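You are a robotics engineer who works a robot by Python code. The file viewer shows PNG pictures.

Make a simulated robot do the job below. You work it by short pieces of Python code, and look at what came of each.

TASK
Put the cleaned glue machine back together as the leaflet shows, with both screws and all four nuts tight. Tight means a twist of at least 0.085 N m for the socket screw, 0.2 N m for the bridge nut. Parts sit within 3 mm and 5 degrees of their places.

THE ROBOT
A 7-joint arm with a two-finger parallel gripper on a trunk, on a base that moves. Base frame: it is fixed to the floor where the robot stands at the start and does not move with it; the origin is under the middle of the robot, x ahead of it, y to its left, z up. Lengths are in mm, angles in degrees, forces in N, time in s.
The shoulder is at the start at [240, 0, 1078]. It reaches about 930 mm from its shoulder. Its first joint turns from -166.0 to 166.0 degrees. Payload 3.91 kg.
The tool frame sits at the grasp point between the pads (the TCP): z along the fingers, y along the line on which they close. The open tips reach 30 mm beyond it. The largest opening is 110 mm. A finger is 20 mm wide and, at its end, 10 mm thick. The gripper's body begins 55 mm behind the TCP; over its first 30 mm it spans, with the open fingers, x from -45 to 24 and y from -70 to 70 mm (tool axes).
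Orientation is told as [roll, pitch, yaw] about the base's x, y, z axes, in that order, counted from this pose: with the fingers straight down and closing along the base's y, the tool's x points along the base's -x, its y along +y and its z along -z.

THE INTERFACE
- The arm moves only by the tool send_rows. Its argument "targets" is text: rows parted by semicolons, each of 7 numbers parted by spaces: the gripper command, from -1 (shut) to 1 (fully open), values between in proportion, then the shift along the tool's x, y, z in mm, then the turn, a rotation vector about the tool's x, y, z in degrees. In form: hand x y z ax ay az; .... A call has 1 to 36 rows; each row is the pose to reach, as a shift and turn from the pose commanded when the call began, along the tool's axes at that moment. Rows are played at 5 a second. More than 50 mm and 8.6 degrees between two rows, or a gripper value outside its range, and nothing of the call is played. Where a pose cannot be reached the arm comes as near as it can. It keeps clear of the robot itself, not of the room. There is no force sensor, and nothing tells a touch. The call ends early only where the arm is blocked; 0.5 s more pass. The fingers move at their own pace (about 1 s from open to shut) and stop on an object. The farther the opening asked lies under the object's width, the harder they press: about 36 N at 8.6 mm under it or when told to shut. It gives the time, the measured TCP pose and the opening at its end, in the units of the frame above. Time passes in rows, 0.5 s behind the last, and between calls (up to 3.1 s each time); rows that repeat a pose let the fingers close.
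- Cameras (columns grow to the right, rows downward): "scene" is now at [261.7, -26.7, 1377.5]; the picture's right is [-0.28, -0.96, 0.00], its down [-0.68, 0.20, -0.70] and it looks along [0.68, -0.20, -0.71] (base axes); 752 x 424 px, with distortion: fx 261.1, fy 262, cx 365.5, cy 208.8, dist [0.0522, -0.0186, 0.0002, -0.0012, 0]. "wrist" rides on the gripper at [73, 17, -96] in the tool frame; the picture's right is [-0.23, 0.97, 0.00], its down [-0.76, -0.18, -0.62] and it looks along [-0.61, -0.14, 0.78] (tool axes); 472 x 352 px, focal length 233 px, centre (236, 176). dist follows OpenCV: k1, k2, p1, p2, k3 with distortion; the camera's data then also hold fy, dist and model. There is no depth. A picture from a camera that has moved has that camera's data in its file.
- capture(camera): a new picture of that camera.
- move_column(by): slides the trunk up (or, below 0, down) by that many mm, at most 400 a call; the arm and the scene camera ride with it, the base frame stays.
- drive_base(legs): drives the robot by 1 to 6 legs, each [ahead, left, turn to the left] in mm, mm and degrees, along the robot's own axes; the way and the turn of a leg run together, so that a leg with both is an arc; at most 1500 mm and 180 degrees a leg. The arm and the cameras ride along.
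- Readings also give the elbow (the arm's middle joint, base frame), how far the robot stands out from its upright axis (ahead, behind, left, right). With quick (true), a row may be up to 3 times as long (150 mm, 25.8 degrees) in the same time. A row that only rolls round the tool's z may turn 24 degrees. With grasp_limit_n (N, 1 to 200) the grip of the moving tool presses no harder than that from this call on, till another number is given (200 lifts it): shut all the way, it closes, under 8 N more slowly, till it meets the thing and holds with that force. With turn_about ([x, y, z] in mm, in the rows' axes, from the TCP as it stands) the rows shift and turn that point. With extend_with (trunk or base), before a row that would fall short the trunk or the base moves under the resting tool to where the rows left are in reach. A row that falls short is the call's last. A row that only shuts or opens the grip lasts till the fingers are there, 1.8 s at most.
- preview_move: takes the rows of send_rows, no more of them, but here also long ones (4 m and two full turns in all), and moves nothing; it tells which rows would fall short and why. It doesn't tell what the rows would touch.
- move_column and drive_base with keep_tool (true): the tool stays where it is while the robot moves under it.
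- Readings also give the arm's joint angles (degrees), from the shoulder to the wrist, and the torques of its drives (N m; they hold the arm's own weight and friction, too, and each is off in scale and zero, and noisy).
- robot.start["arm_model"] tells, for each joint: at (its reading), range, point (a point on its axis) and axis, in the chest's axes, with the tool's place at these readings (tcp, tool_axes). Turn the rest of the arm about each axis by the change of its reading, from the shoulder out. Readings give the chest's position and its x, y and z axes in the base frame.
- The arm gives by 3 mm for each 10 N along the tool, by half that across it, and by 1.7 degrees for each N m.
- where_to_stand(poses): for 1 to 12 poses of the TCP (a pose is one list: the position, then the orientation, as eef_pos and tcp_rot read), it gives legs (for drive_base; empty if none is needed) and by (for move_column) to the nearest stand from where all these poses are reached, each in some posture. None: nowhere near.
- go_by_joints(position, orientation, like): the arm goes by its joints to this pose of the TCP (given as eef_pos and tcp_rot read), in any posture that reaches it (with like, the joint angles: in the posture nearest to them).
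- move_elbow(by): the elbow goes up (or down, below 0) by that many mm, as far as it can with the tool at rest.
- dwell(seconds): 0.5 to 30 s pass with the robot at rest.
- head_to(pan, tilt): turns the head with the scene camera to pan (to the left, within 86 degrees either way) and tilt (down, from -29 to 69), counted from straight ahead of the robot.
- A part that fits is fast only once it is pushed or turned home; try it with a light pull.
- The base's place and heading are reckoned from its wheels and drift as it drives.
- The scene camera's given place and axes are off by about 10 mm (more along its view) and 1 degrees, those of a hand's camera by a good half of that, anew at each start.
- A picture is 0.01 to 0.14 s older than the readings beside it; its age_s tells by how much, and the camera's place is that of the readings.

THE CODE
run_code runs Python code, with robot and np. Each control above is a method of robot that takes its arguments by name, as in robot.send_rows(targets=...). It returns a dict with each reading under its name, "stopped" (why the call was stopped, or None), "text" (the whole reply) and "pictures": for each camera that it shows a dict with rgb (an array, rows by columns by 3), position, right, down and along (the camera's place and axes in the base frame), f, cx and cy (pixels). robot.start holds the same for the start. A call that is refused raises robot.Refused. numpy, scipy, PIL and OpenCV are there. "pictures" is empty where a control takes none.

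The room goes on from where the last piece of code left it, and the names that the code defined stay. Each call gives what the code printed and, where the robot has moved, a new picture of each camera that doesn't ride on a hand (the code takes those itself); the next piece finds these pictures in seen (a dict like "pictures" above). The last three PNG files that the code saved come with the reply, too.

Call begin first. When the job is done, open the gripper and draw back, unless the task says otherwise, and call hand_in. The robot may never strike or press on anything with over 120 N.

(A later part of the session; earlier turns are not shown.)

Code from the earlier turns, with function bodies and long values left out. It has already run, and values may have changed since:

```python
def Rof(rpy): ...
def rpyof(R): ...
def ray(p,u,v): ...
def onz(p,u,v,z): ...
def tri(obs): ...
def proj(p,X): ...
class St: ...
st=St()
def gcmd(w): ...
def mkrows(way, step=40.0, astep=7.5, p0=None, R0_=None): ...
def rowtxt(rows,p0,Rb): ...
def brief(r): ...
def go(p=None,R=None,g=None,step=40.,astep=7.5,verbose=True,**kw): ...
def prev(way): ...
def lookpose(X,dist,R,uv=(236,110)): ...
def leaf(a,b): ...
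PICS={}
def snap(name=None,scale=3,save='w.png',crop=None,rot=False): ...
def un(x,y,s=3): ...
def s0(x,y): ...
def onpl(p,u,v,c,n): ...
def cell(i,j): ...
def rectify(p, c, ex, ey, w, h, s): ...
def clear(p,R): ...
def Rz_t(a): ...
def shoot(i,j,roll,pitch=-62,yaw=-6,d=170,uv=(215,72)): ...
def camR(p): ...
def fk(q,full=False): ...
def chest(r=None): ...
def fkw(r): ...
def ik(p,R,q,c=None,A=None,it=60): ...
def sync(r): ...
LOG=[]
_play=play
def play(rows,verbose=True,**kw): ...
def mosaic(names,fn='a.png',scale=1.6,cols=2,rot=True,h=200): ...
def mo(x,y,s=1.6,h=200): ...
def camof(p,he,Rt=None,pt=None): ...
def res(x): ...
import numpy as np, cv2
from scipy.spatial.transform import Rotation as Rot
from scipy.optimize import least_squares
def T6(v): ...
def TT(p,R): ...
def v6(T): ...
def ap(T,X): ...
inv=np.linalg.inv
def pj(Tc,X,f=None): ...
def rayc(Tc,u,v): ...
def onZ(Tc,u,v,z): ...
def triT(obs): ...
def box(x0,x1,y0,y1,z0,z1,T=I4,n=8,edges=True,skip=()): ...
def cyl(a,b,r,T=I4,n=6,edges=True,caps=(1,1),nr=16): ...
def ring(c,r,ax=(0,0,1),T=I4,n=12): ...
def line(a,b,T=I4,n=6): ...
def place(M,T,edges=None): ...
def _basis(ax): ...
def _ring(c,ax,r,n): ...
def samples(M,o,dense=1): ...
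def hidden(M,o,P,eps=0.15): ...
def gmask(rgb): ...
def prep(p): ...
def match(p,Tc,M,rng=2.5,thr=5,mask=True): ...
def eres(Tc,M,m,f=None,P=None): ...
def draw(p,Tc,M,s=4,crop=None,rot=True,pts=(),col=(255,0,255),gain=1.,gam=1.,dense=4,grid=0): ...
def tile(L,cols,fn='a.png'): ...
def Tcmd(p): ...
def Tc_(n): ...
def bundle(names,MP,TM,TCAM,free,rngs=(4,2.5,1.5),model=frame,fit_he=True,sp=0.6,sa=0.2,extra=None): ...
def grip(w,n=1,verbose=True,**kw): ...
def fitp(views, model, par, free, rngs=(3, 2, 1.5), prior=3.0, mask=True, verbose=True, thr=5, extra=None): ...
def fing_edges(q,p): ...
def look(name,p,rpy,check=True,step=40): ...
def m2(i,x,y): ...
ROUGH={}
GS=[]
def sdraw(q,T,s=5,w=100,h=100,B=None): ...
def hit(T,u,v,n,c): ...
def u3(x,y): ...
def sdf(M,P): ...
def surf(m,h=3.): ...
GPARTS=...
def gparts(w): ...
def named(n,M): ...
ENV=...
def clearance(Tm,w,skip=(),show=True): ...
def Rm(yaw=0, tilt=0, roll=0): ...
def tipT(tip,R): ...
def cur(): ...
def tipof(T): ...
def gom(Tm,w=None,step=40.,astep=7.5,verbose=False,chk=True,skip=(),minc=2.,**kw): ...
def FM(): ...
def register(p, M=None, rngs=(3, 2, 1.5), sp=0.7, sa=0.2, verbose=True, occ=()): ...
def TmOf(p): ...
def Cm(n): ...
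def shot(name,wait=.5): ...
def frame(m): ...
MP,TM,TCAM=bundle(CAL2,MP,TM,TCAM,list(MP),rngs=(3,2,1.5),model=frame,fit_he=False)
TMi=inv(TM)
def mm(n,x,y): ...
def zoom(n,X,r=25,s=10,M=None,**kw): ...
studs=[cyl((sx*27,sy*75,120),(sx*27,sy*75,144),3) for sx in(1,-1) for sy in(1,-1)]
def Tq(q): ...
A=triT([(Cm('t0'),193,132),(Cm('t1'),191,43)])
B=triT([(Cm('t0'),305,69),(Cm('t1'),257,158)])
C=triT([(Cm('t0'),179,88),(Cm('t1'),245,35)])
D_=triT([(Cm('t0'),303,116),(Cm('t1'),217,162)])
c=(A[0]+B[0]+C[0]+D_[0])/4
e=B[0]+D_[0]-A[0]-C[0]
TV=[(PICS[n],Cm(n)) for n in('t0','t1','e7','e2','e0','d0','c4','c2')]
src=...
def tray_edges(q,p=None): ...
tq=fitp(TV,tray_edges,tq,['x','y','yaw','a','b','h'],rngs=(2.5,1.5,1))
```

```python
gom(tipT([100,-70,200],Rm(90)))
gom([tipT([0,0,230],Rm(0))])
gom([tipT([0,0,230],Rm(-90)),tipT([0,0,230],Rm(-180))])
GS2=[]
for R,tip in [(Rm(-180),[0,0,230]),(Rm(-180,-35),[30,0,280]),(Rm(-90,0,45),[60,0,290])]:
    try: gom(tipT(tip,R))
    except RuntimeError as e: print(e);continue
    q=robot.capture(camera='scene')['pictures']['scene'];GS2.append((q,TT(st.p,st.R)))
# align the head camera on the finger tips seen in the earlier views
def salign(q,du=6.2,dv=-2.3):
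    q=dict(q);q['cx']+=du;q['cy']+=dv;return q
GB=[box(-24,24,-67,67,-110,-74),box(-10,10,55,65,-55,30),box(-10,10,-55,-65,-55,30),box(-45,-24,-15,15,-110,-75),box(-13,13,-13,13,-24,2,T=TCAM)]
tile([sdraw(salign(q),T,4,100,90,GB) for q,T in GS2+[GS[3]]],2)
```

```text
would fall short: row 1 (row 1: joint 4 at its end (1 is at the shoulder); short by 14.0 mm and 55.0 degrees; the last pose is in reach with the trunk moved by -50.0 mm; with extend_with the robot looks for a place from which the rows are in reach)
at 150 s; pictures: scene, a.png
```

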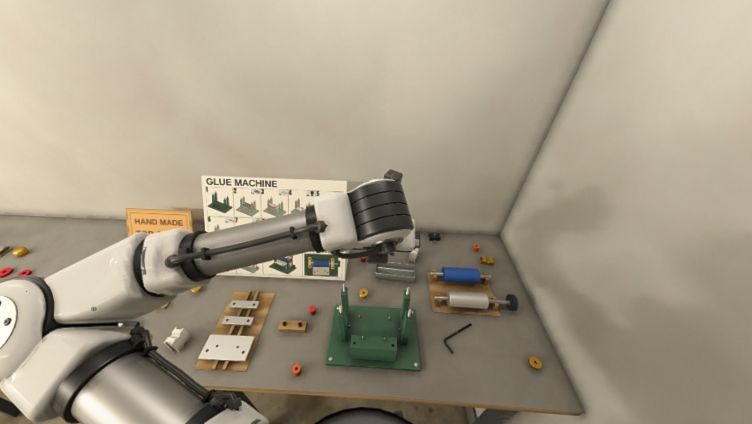

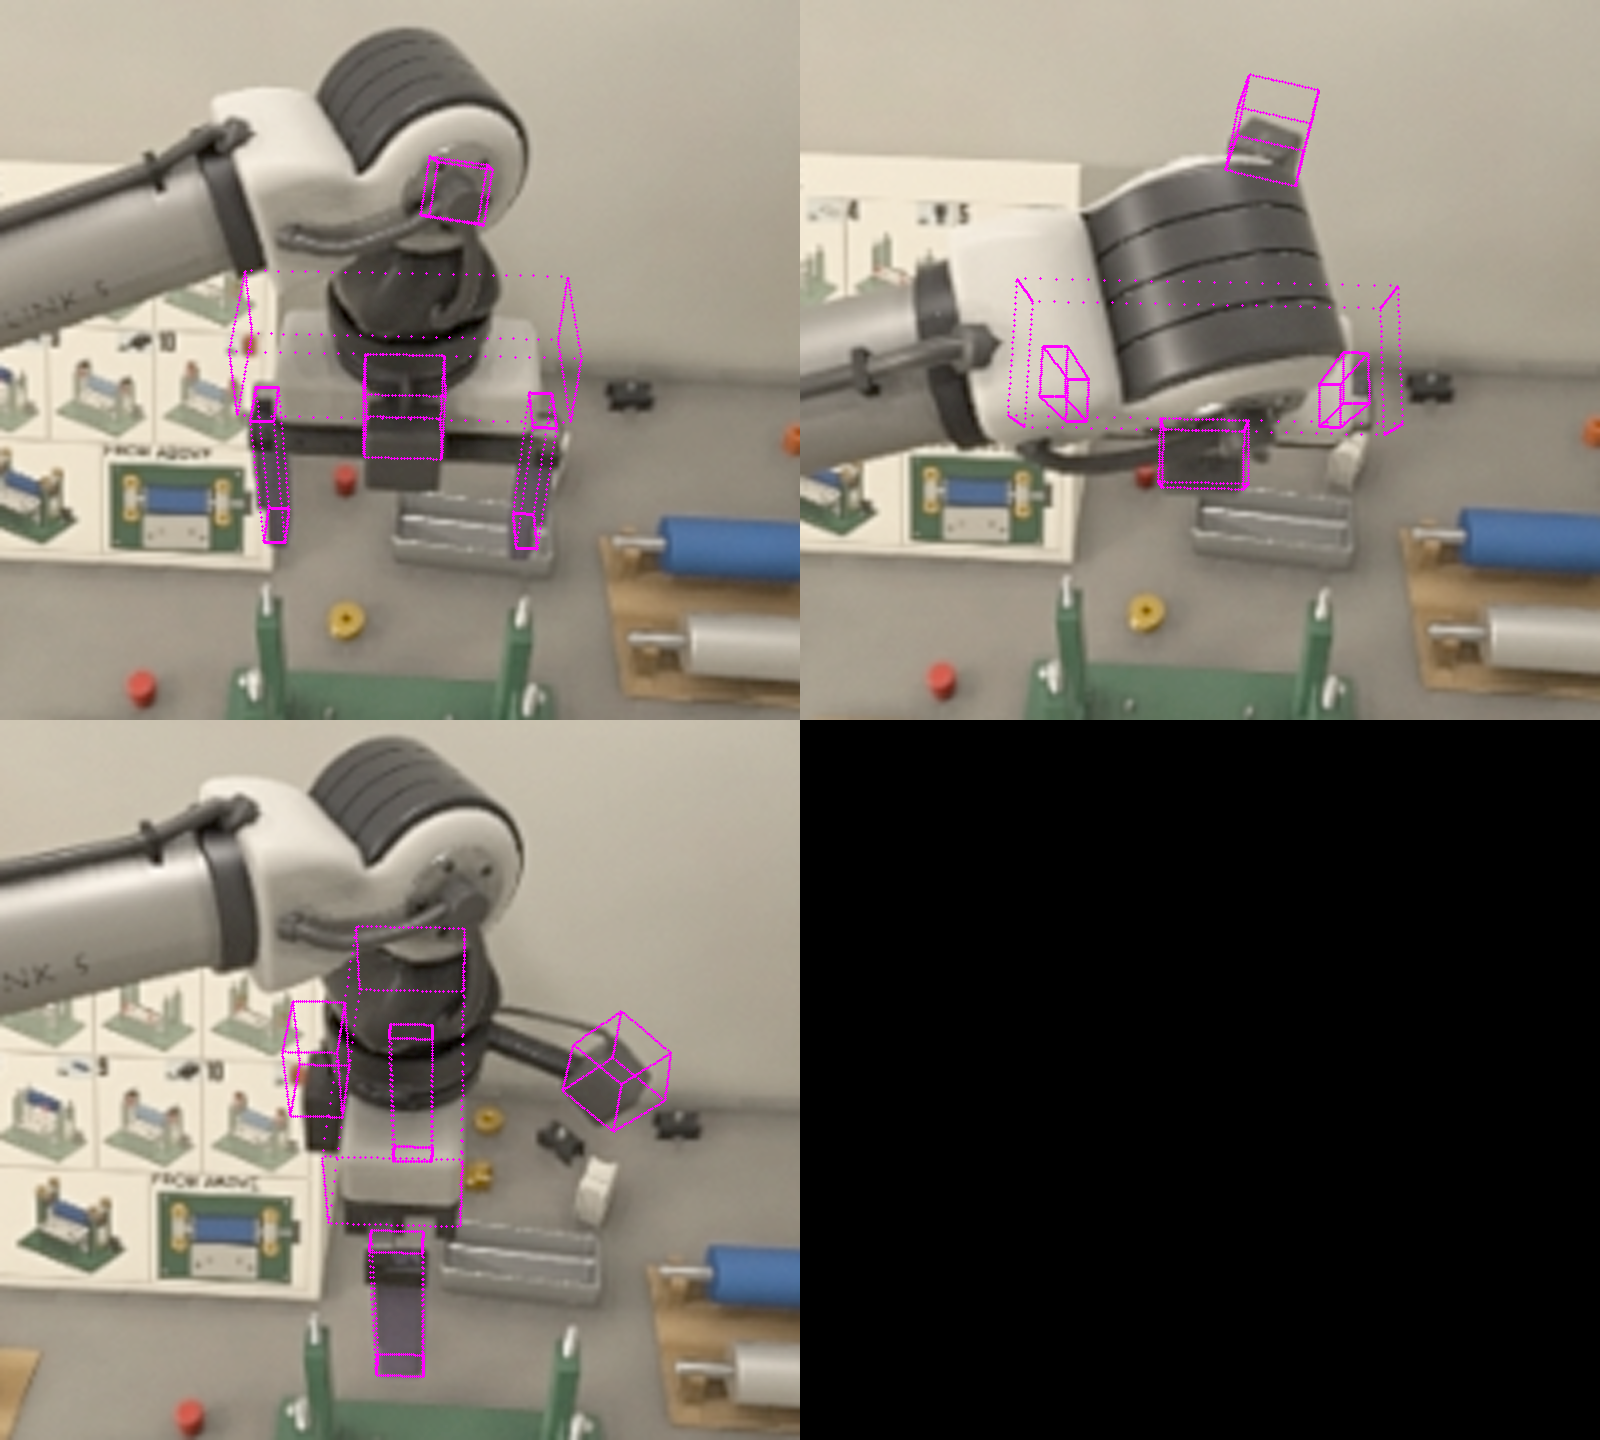

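```python
TCN=TCAM.copy();TCN[:3,3]=[73,17,-96]
GPARTS['conn']=surf(box(-45,-24,-18,18,-110,-56));GPARTS['cam']=np.vstack([surf(box(-14,14,-14,14,-26,1,T=TCAM)),surf(box(-14,14,-14,14,-26,1,T=TCN))])
GPARTS['brk']=surf(cyl((30,8,-125),(80,20,-112),10))
GPARTS['body']=np.vstack([surf(box(-24,24,-60,60,-110,-74)),surf(box(-22,22,-58,58,-74,-55))]);GPARTS['wrist']=surf(cyl((0,0,-105),(0,0,-165),38),5)
for tilt in (0,-4,-8,-12):
    print(tilt,[ (Yg,[c for c in clearance(tipT([0,Yg,18],Rm(90,tilt)),53,('table',),False) if c[1][0]!='f'][0][:2]) for Yg in (-30,-20,-10,0,5,10,15,20)])
gom([tipT([0,0,240],Rm(-180)),tipT([0,0,230],Rm(-90)),tipT([0,0,230],Rm(0))],verbose=True)
```

```text
0 [(-30, (13.2, 'cam')), (-20, (6.8, 'cam')), (-10, (0.8, 'cam')), (0, (-1.1, 'cam')), (5, (-1.8, 'cam')), (10, (-2.3, 'cam')), (15, (-0.0, 'cam')), (20, (2.5, 'cam'))]
-4 [(-30, (10.3, 'cam')), (-20, (5.0, 'cam')), (-10, (-0.0, 'cam')), (0, (-1.6, 'cam')), (5, (1.2, 'cam')), (10, (5.0, 'cam')), (15, (0.7, 'conn')), (20, (-2.9, 'conn'))]
-8 [(-30, (8.7, 'cam')), (-20, (3.9, 'cam')), (-10, (0.7, 'cam')), (0, (6.8, 'cam')), (5, (3.1, 'conn')), (10, (-1.6, 'conn')), (15, (-2.9, 'conn')), (20, (-2.9, 'conn'))]
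-12 [(-30, (7.6, 'cam')), (-20, (4.8, 'cam')), (-10, (8.2, 'cam')), (0, (0.4, 'conn')), (5, (-2.9, 'conn')), (10, (-2.9, 'conn')), (15, (-2.9, 'conn')), (20, (-2.9, 'conn'))]
t=156 pos=[802.6, -120.5, 1069.0] rot=[-0.1, 1.1, -4.5] open=110.1 J=[-64.2, 108.4, 76.3, 130.4, -113.7, -88.5, -63.6] stopped=None err [ 1.11 -0.63 -1.05]
at 156 s; pictures: scene
```

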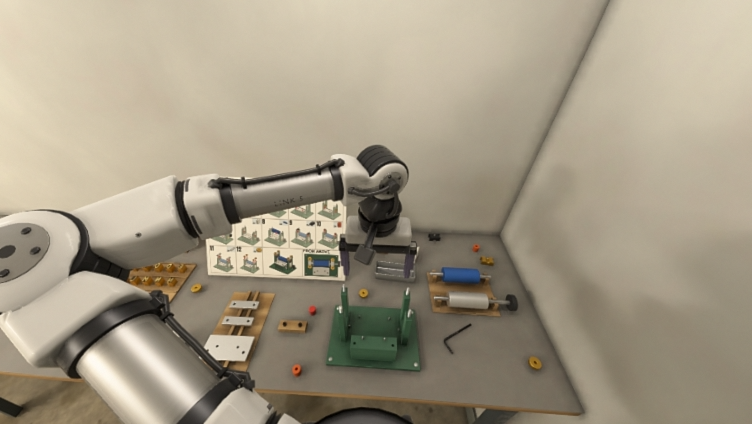

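```python
Ttray=Tq(tq)
Gt=tipT([0,-11,19],Rm(90,-12))   # tool in tray frame
def up(T,dz,dx=0,dy=0):
    T=T.copy();T[:3,3]+=[dx,dy,dz];return T
gom([up(Ttray@Gt,170,-80),up(Ttray@Gt,50)],w=68)
gom(Ttray@Gt,step=15);p=shot('t2')
tq2=fitp([(p,Cm(p))],tray_edges,tq,['x','y','yaw'],rngs=(2.5,1.5,1))
tile([draw(p,Cm(p),tray_edges(tq2),4,dense=1)],1)
```

```text
n 15 med 0.12 x=174.50(0.26) y=-58.70(2.99) yaw=-4.68(0.31)
at 161 s; pictures: scene, a.png
```

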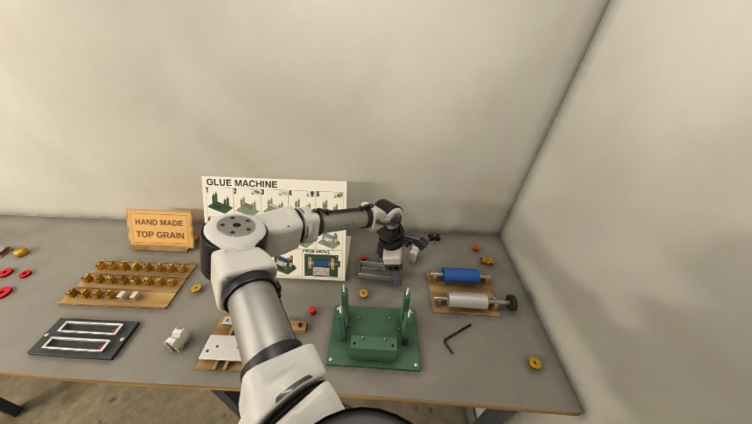

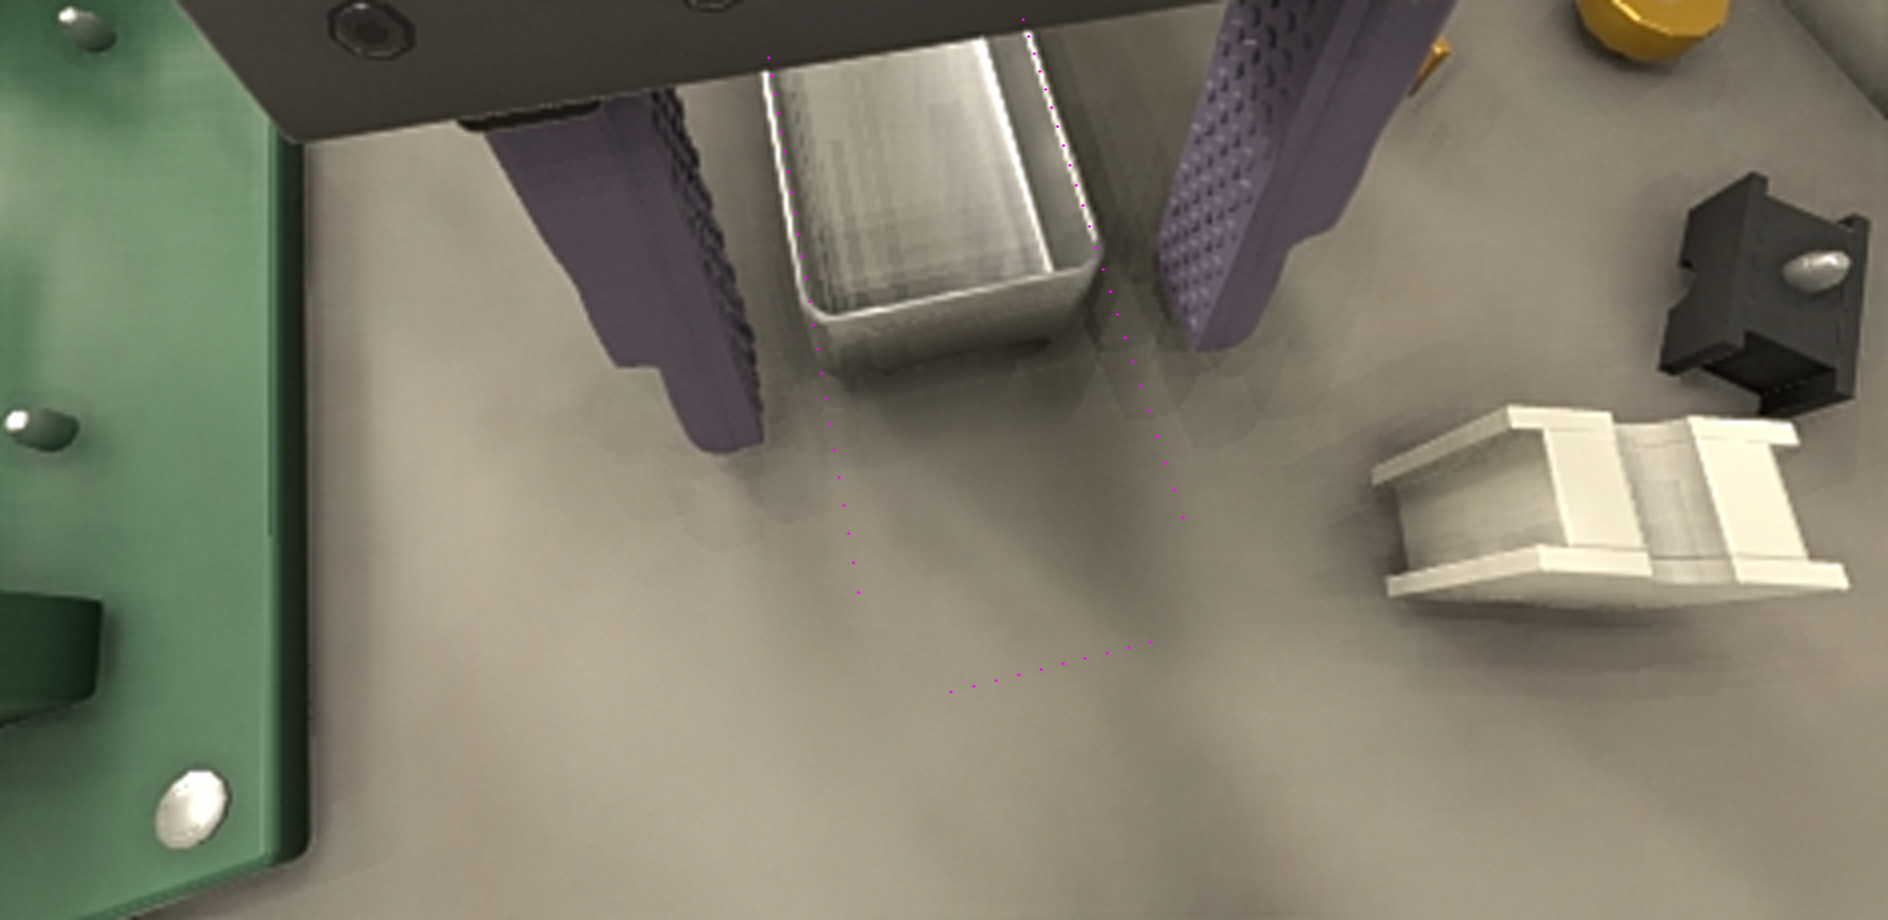

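```python
print(brief(st.last));print(tipof(cur()),tipof(inv(TM)@TT(st.last['eef_pos'],Rof(st.last['tcp_rot']))))
for l in LOG[-4:]: print(l[0],l[2],l[4],l[6])
register(p)
a=draw(p,Cm(p),FM()+tray_edges(tq),3,dense=2,pts=[ap(TMi,ROUGH[k]) for k in('white2','black1pin','nut3')])
b=cv2.resize(seen['scene']['rgb'][210:330,320:480],None,fx=5,fy=5,interpolation=cv2.INTER_CUBIC);c=cv2.resize(GS2[0][0]['rgb'][210:330,320:480],None,fx=5,fy=5,interpolation=cv2.INTER_CUBIC)
tile([a],1);tile([c,b],2,'b.png')
```

```text
t=161 pos=[967.9, -199.4, 846.9] rot=[0.7, 11.9, 80.9] open=68.2 J=[-38.7, 93.7, 108.9, 97.0, -101.1, -62.8, -134.4] stopped=None
[174.71 -69.74  10.  ] [170.92 -72.1    7.18]
[ 814.12 -120.97 1114.65] [ 815.4 -121.  1114.4] [-69.2, 97.0, 61.6, 146.7, -84.7, -90.3, 106.0] [362.4, -87.2, 1150.2]
[ 801.49 -119.87 1070.05] [ 802.6 -120.5 1069. ] [-64.2, 108.4, 76.3, 130.4, -113.7, -88.5, -63.6] [363.6, -88.9, 1151.6]
[ 971.32 -197.36  899.73] [ 968.  -197.6  895.5] [-40.0, 97.6, 104.8, 98.5, -105.0, -66.3, -134.4] [363.2, -88.8, 1151.2]
[ 971.45 -197.3   849.74] [ 968.2 -199.3  847.2] [-38.7, 93.7, 108.9, 97.0, -101.1, -62.8, -134.4] [363.4, -88.9, 1152.1]
reg n 21 med 0.22 dtip [ 0.46 -0.52 -0.34] drot [-0.04 -0.08  0.11] sd [0.37 0.47 0.62]
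at 161 s; pictures: a.png, b.png
```

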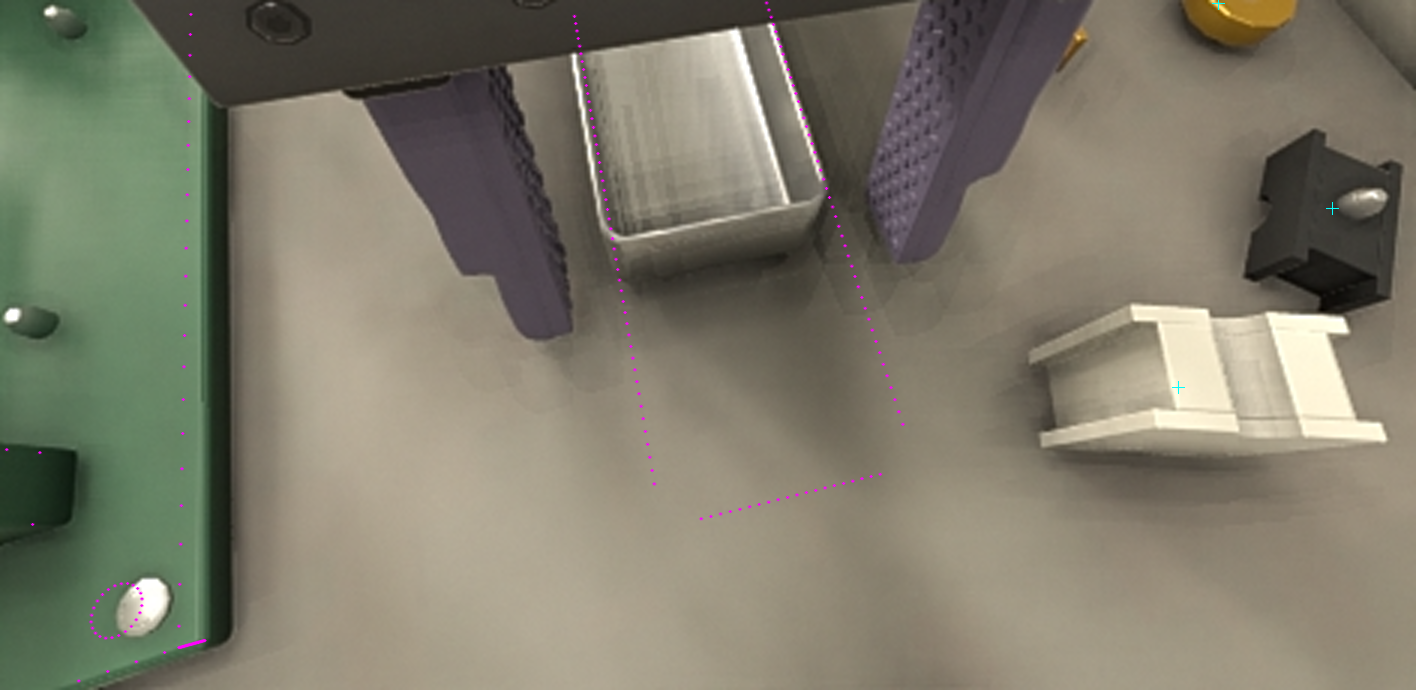

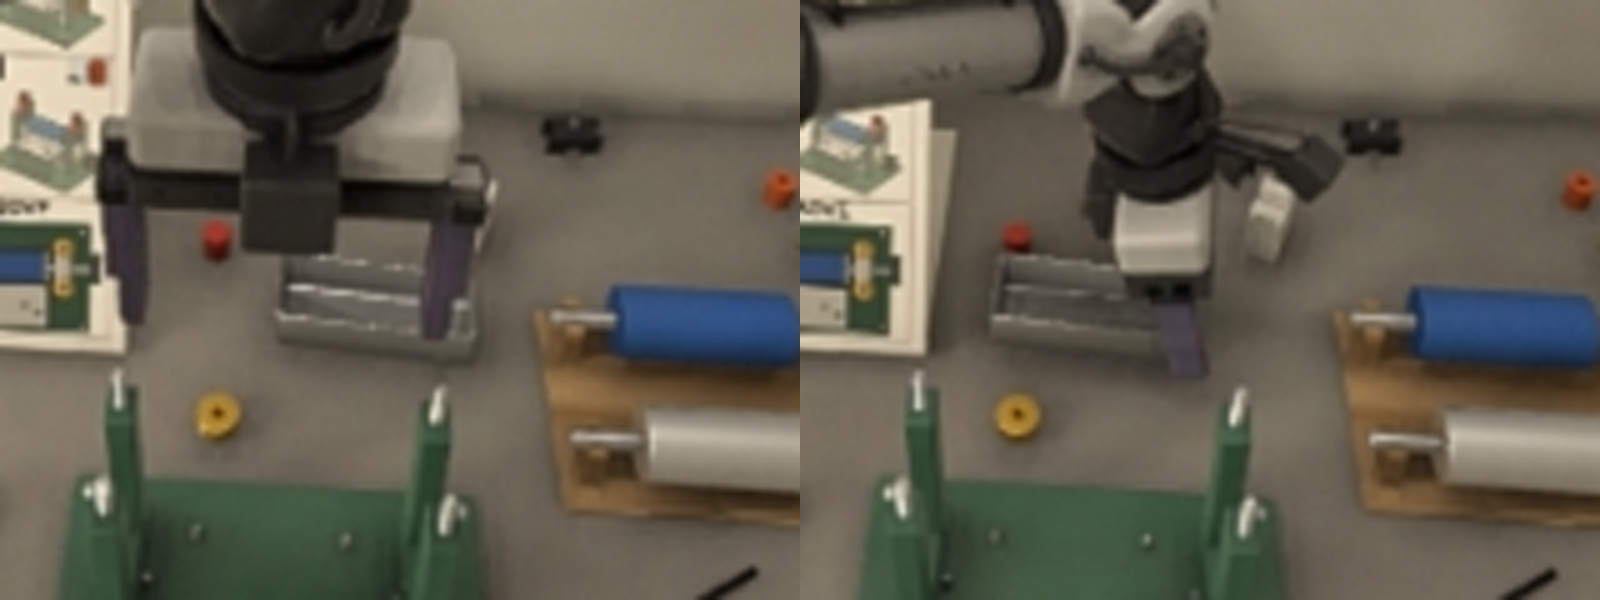

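```python
gom(up(cur(),80),step=20)
for i,l in enumerate(LOG): 
    if i>25: print(i,l[2]-l[0],np.degrees(Rot.from_matrix(l[3]@l[1].T).as_rotvec()),l[4][3],l[4][5],l[6][2])
```

```text
26 [-0.3 -0.8  0.5] [-0.06  0.41 -0.2 ] 82.3 -93.7 1151.7
27 [-1.4 -0.7  0.1] [ 0.   0.  -0.1] 127.0 -90.6 1153.5
28 [ 1.1 -0.1  0.7] [ 0.09 -0.11 -0.  ] 131.0 -98.1 1153.7
29 [1.3 0.3 0.9] [-0.  -0.   0.3] 130.8 -90.2 1151.1
30 [-0.9 -0.2  1.9] [ 0.09 -0.11  0.  ] 130.1 -76.5 1153.6
31 [ 0.  -1.4 -1.7] [-0.27  0.32  0.1 ] 130.7 -87.4 1153.2
32 [-0.76 -1.23 -1.  ] [-0.23  0.18 -0.25] 137.7 -80.5 1153.3
33 [-1.3  -0.64 -0.5 ] [ 0.17  0.25 -0.15] 132.6 -79.1 1152.4
34 [ 1.68 -0.82  1.08] [ 0.07  0.25 -0.15] 132.8 -82.0 1148.5
35 [-0.49 -1.19  0.35] [-0.24  0.08  0.05] 131.3 -89.2 1154.4
36 [ 0.14 -1.23 -0.9 ] [ 0.15 -0.05 -0.05] 137.9 -88.0 1154.5
37 [ 0.54 -1.51  0.17] [-0.04  0.06 -0.15] 130.9 -86.6 1150.9
38 [ 0.2  -1.02  0.4 ] [-0.12  0.27 -0.15] 132.6 -92.6 1151.0
39 [ 0.65 -0.22 -0.62] [-0.23  0.18 -0.05] 136.9 -94.1 1155.3
40 [ 1.93 -1.07  0.19] [-0.22  0.28 -0.05] 133.2 -96.1 1155.2
41 [ 0.26 -1.01  1.06] [0.05 0.34 0.11] 122.3 -89.3 1155.6
42 [-0.39  0.23 -0.76] [ 0.25  0.32 -0.09] 101.0 -85.7 1155.5
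43 [ 0.41 -1.5  -0.27] [0.24 0.22 0.21] 99.5 -82.6 1150.9
44 [ 0.72 -0.09  1.31] [0.22 0.02 0.01] 112.8 -88.6 1150.4
45 [1.71 0.67 0.25] [-0.18  0.06 -0.09] 130.9 -97.3 1150.1
46 [ 0.01 -0.63  0.25] [ 0.03  0.14 -0.29] 131.0 -99.6 1150.1
47 [-0.09 -0.73  0.35] [ 0.03  0.14 -0.19] 131.0 -99.6 1150.1
48 [ 1.28 -0.03 -0.25] [ 0.01  1.04 -0.19] 146.7 -90.3 1150.2
49 [ 1.11 -0.63 -1.05] [-0.08  1.25  0.21] 130.4 -88.5 1151.6
50 [-3.32 -0.24 -4.23] [ 0.15  0.9  -0.12] 98.5 -66.3 1151.2
51 [-3.25 -2.   -2.54] [ 0.17  1.   -0.14] 97.0 -62.8 1152.1
52 [-2.65 -0.91 -2.83] [0.14 0.81 0.  ] 99.2 -68.9 1154.2
at 163 s; pictures: scene
```

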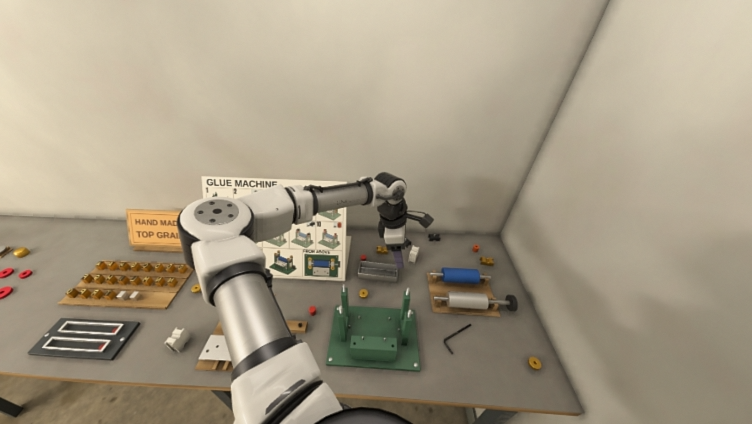

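```python
CW=np.array([850,-120,950.])
def Tw(d): return TT(CW,np.eye(3))@T6(d)@TT(-CW,np.eye(3))
def fitoff(pairs):
    # pairs: (Tcmd,Tmeas,sp,sa) -> world offset with Tmeas ~ off@Tcmd
    def f(d):
        o=[]
        for A,B,sp,sa in pairs:
            A2=Tw(d)@A;o+=list((B[:3,3]-A2[:3,3])/sp)+list(np.degrees(Rot.from_matrix(B[:3,:3]@A2[:3,:3].T).as_rotvec())/sa)
        return o
    return least_squares(f,np.zeros(6)).x
def lp(l,off=np.eye(4)): return (TT(l[0],l[1]),off@TT(l[2],l[3]),.8,.17)
d0=fitoff([lp(l) for l in LOG[:48]]);OFF0=Tw(d0);OFF0i=inv(OFF0);print(d0)
def meas(r=None):
    r=r or st.last;return OFF0i@TT(r['eef_pos'],Rof(r['tcp_rot']))
def applyoff(d):
    T=Tw(d)@TT(st.p,st.R);st.p,st.R=T[:3,3].copy(),Rot.from_matrix(T[:3,:3]).as_matrix();print('applied',d)
PAIRS=[]
d1=fitoff([lp(l,OFF0i) for l in LOG[48:]]);applyoff(d1)
def err(r=None):
    A=cur();B=TMi@meas(r);return np.r_[tipof(B)-tipof(A),np.degrees(Rot.from_matrix(B[:3,:3]@A[:3,:3].T).as_rotvec())]
def play(rows,verbose=True,**kw):
    try: r=_play(rows,False,**kw)
    except RuntimeError:
        T=meas();st.p,st.R=T[:3,3].copy(),T[:3,:3].copy();PAIRS.clear();raise
    LOG.append((st.p.copy(),st.R.copy(),np.array(r['eef_pos']),Rof(r['tcp_rot']),r['joint angles'],r['joint torques'],r['chest position']))
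    PAIRS.append((TT(st.p,st.R),meas(),.8,.17));e=err()
    if verbose or np.abs(e[:3]).max()>2.4 or np.abs(e[3:]).max()>.55: print('' if verbose else 'WARN','tip',tipof(cur()),'err',e,'open',r['opening'],'J',r['joint angles'])
    return r
def resync(n=None,apply=True):
    P=PAIRS[-n:] if n else PAIRS;d=fitoff(P);print('offset',d,len(P))
    if apply:
        applyoff(d);PAIRS[:]=[(Tw(d)@A,B,sp,sa) for A,B,sp,sa in P]
def regshot(name,M=None,add=True,**kw):
    p=shot(name);register(p,M,**kw)
    if add: PAIRS.append((Tcmd(p),TM@p['Tm'],.45,.12))
    return p
gom(tipT([172,-10,110],Rm(85)));regshot('t3')
gom(tipT([120,-30,165],Rm(85)));regshot('t4')
gom(tipT([150,-20,130],Rm(40)));regshot('t5')
resync(apply=False)
tq['y']+=50;tq['x']+=2
tile([zoom(n,[176,-10,10],(90,75),4,tray_edges(tq),dense=1,grid=20) for n in('t3','t4','t5')],2)
```

```text
[ 0.13 -0.55  0.21  0.01  0.18 -0.09]
applied [-1.82 -0.13 -1.38  0.03  0.82  0.02]
reg n 94 med 0.16 dtip [-0.58 -0.05  0.44] drot [ 0.26  0.12 -0.05] sd [0.44 0.31 0.49]
reg n 227 med 0.24 dtip [-0.82 -0.73  0.26] drot [0.26 0.24 0.05] sd [0.12 0.13 0.25]
reg n 55 med 0.21 dtip [-0.78  0.02  0.6 ] drot [0.2  0.1  0.45] sd [0.35 0.53 0.63]
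offset [-0.87 -0.32  0.78  0.21  0.15  0.13] 6
at 168 s; pictures: scene, a.png
```

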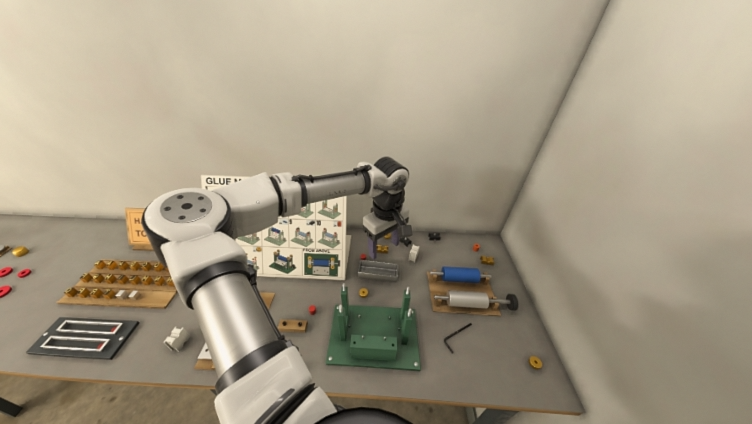

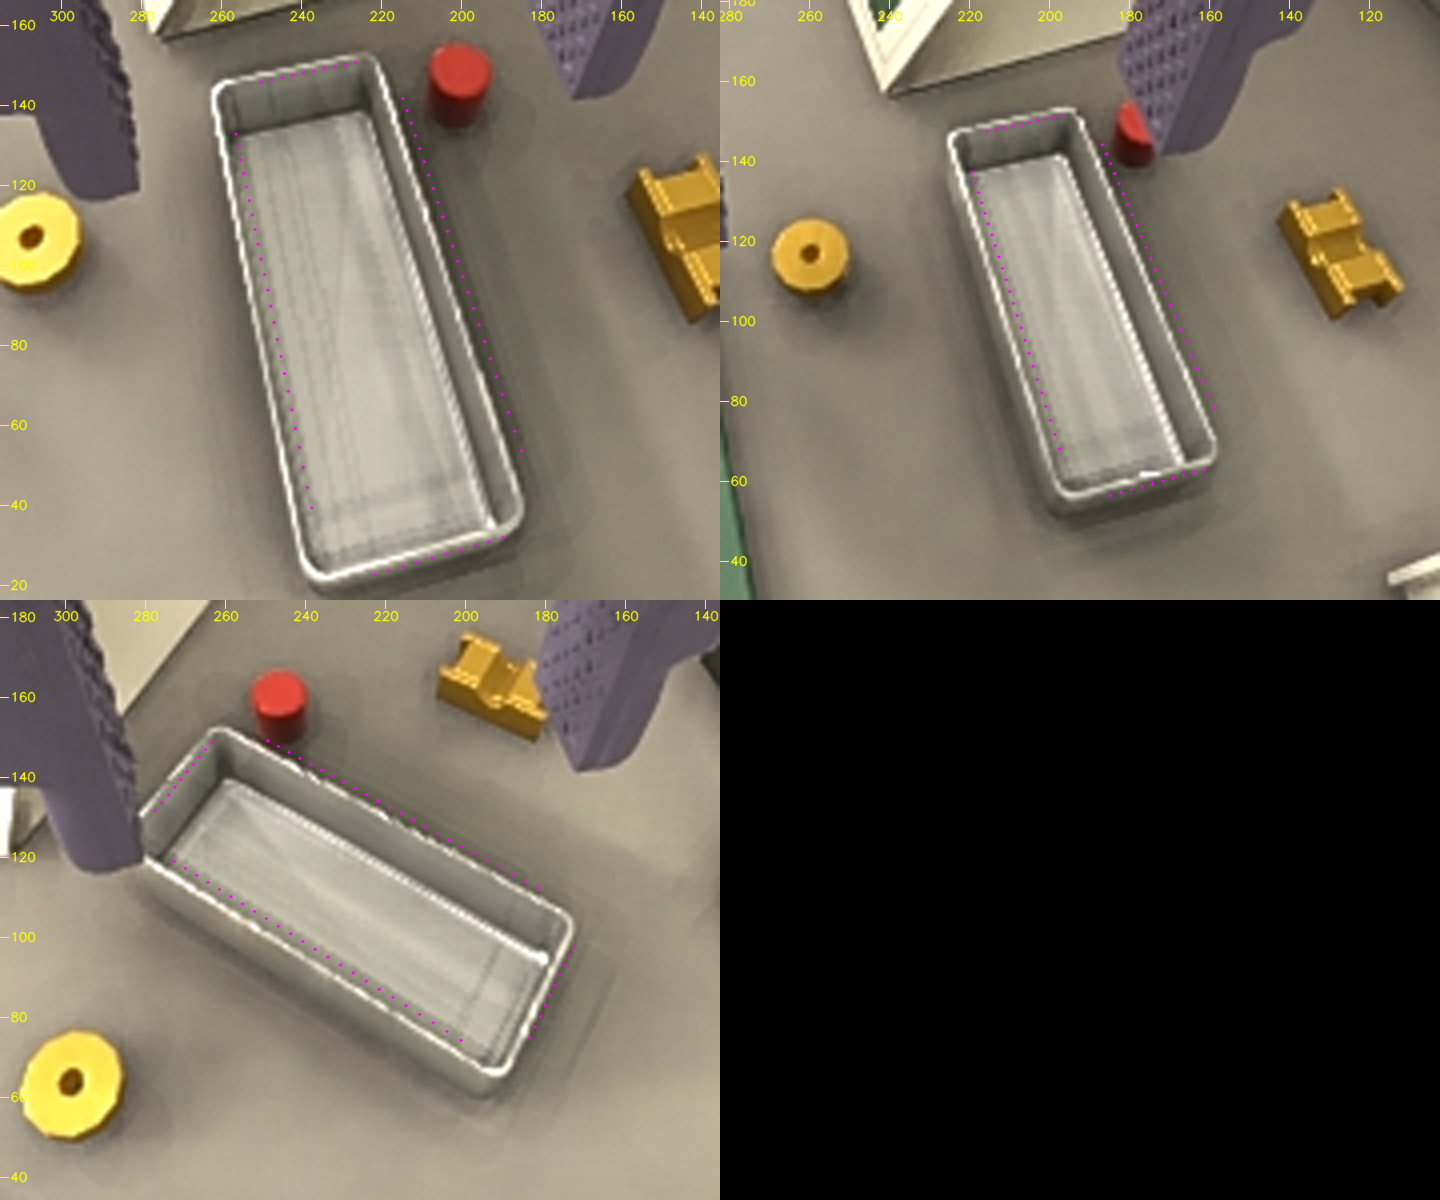

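```python
resync()
tq.update(x=174,y=-8)
tq=fitp([(PICS[n],Cm(n)) for n in('t3','t4','t5')],tray_edges,tq,['x','y','yaw','h'],rngs=(3,2,1.5,1))
tq['z']=-9
Ttray=Tq(tq)
gom(up(Ttray@Gt,50),w=66)
gom(Ttray@Gt,step=15);p=shot('t2')
tq2=fitp([(p,Cm(p))],tray_edges,tq,['x','y','yaw'],rngs=(2.5,1.5,1))
tile([draw(p,Cm(p),tray_edges(tq2)+FM(),3,dense=1)],1)
```

```text
offset [-0.87 -0.32  0.78  0.21  0.15  0.13] 6
applied [-0.87 -0.32  0.78  0.21  0.15  0.13]
n 204 med 0.20 x=173.54(0.05) y=-6.67(0.06) yaw=-4.37(0.07) h=29.88(0.17)
n 53 med 0.50 x=172.86(0.05) y=-6.59(0.06) yaw=-4.16(0.10)
at 171 s; pictures: scene, a.png
```

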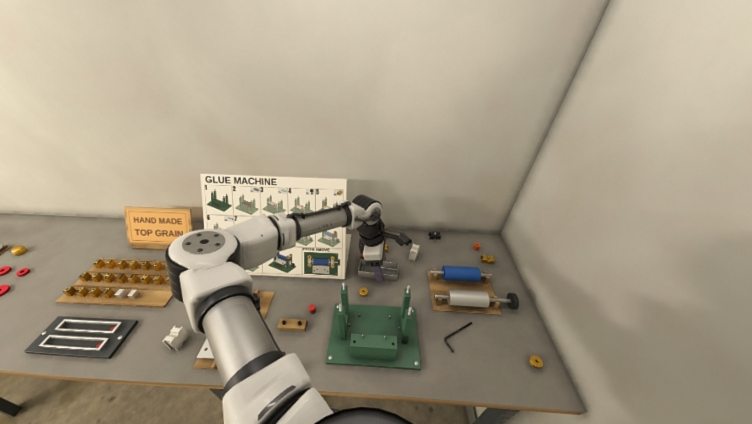

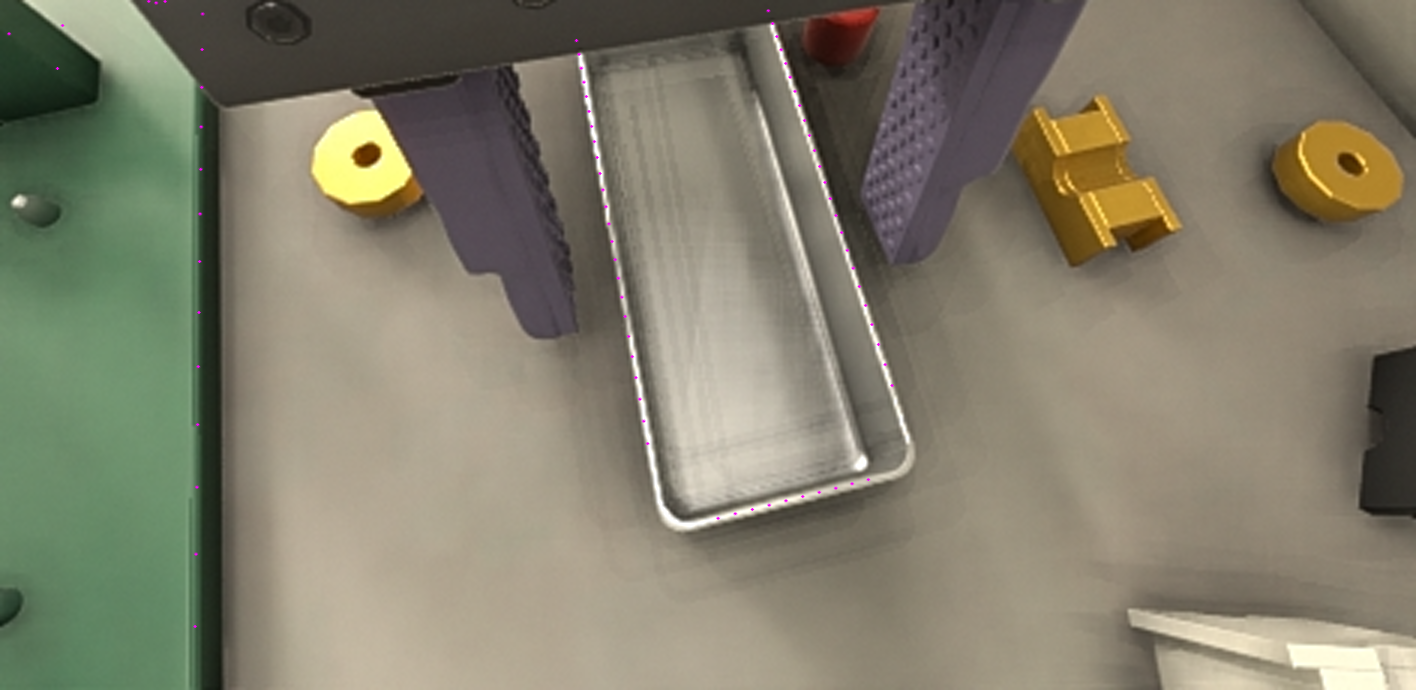

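```python
def close(F=200,n=2):
    r=play([(st.p,st.R,-1.)]*n,False,grasp_limit_n=F);print('closed',r['opening'],'err',err());return r
close(25)
Tin=inv(cur())@Tq(tq2)
gom(up(cur(),40),step=15);p=shot('t6')
def inhand(p,model,Tin,free=('x','y','z','yaw','rx','ry'),prior=None,rngs=(3,2,1.5),**kw):
    # model(T)->prims ; returns refined object pose in the tool frame
    q=dict(x=0,y=0,z=0,yaw=0,rx=0,ry=0)
    q=fitp([(p,TCAM)],lambda q,p:model(Tin@Tq(q)),q,list(free),rngs=rngs,prior=prior or dict(x=1,y=1,z=.7,yaw=.5,rx=.5,ry=.5),**kw)
    return Tin@Tq(q)
traym=lambda T:place(tray_edges(dict(tq,x=0,y=0,z=0,yaw=0)),T)
Tin2=inhand(p,traym,Tin)
tile([draw(p,TCAM,traym(Tin2),3,dense=1)],1);print(st.last['opening'])
```

```text
closed 47.6 err [ 1.41  0.06 -0.1  -0.18 -0.03 -0.23]
n 45 med 0.16 x=0.18(0.24) y=0.07(0.18) z=-1.44(0.28) yaw=0.14(0.09) rx=0.16(0.34) ry=0.31(0.47)
47.6
at 175 s; pictures: scene, a.png
```

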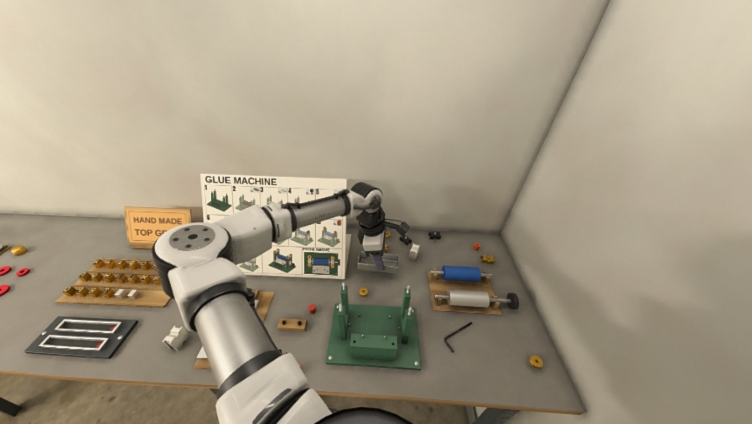

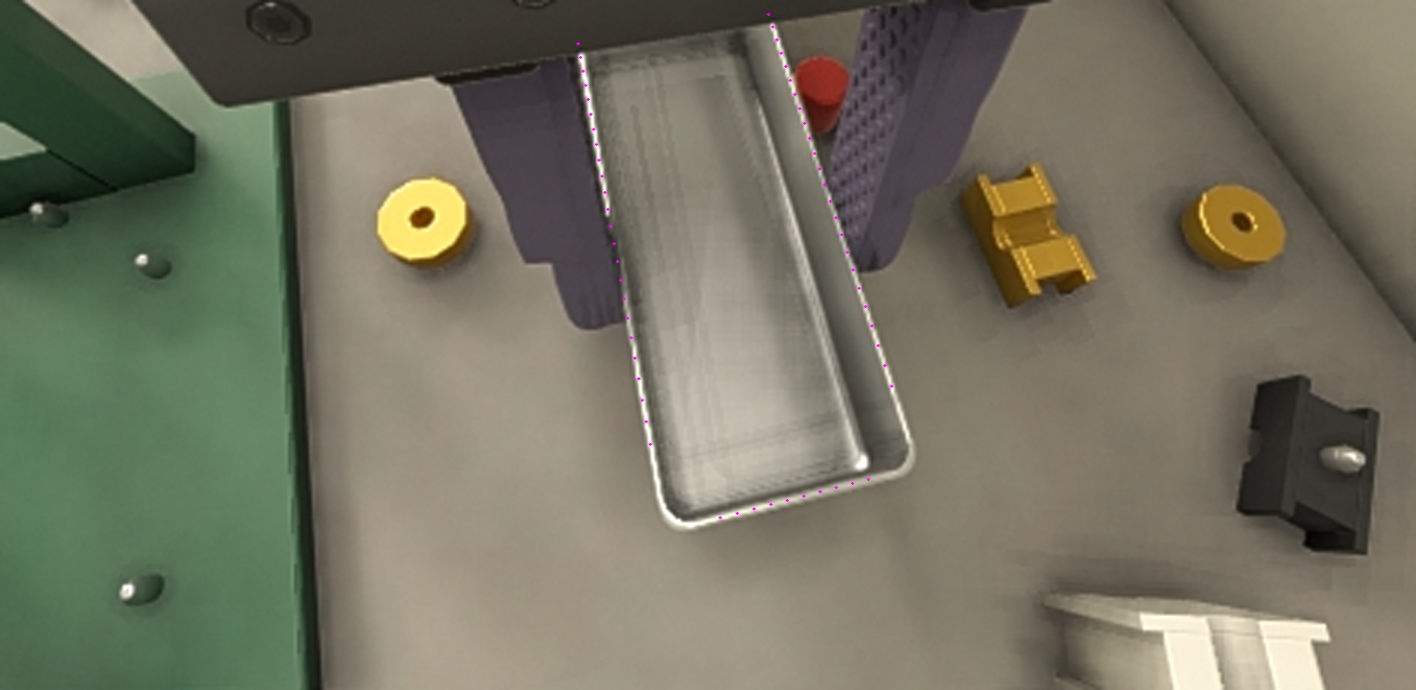

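```python
Tin=Tin2@T6([0,0,1.5,0,0,0]);tq['h']-=1.5
trayocc=lambda T:[box(-25,25,-61,61,-1,29,T,edges=False)]
def objT(Tobj): return Tobj@inv(Tin)
def P6(x,y,z,yaw=0): return T6([x,y,z,0,0,yaw])
gom([up(cur(),135),objT(P6(0,0,170))])
gom(objT(P6(0,0,60)),step=25);p=regshot('t7',occ=trayocc(cur()@Tin));print(v6(p['Tm']@Tin))
gom(objT(P6(0,0,14)),step=15);p=regshot('t8',occ=trayocc(cur()@Tin));print(v6(p['Tm']@Tin))
PINS=[cyl((x,y,0),(x,y,7),2.5,caps=(1,0),n=3,nr=6) for x,y in [(27.3,40),(27.3,-40),(-27.3,40),(-27.3,-40),(0,63.2),(0,-63.2)]]
tile([draw(PICS[n],Cm(n),FM()+PINS+traym(PICS[n]['Tm']@Tin)+trayocc(PICS[n]['Tm']@Tin@P6(0,0,-2)),3,dense=1) for n in('t7','t8')],1)
```

```text
reg n 206 med 0.23 dtip [0.68 0.49 0.23] drot [ 0.01 -0.34 -0.15] sd [0.04 0.07 0.13]
[ 0.82  0.49 60.23  0.01 -0.34 -0.15]
reg n 112 med 0.16 dtip [ 0.73  0.8  -0.  ] drot [ 0.31 -0.18 -0.15] sd [0.04 0.06 0.12]
[ 0.82  0.9  14.06  0.31 -0.18 -0.15]
at 181 s; pictures: scene, a.png
```

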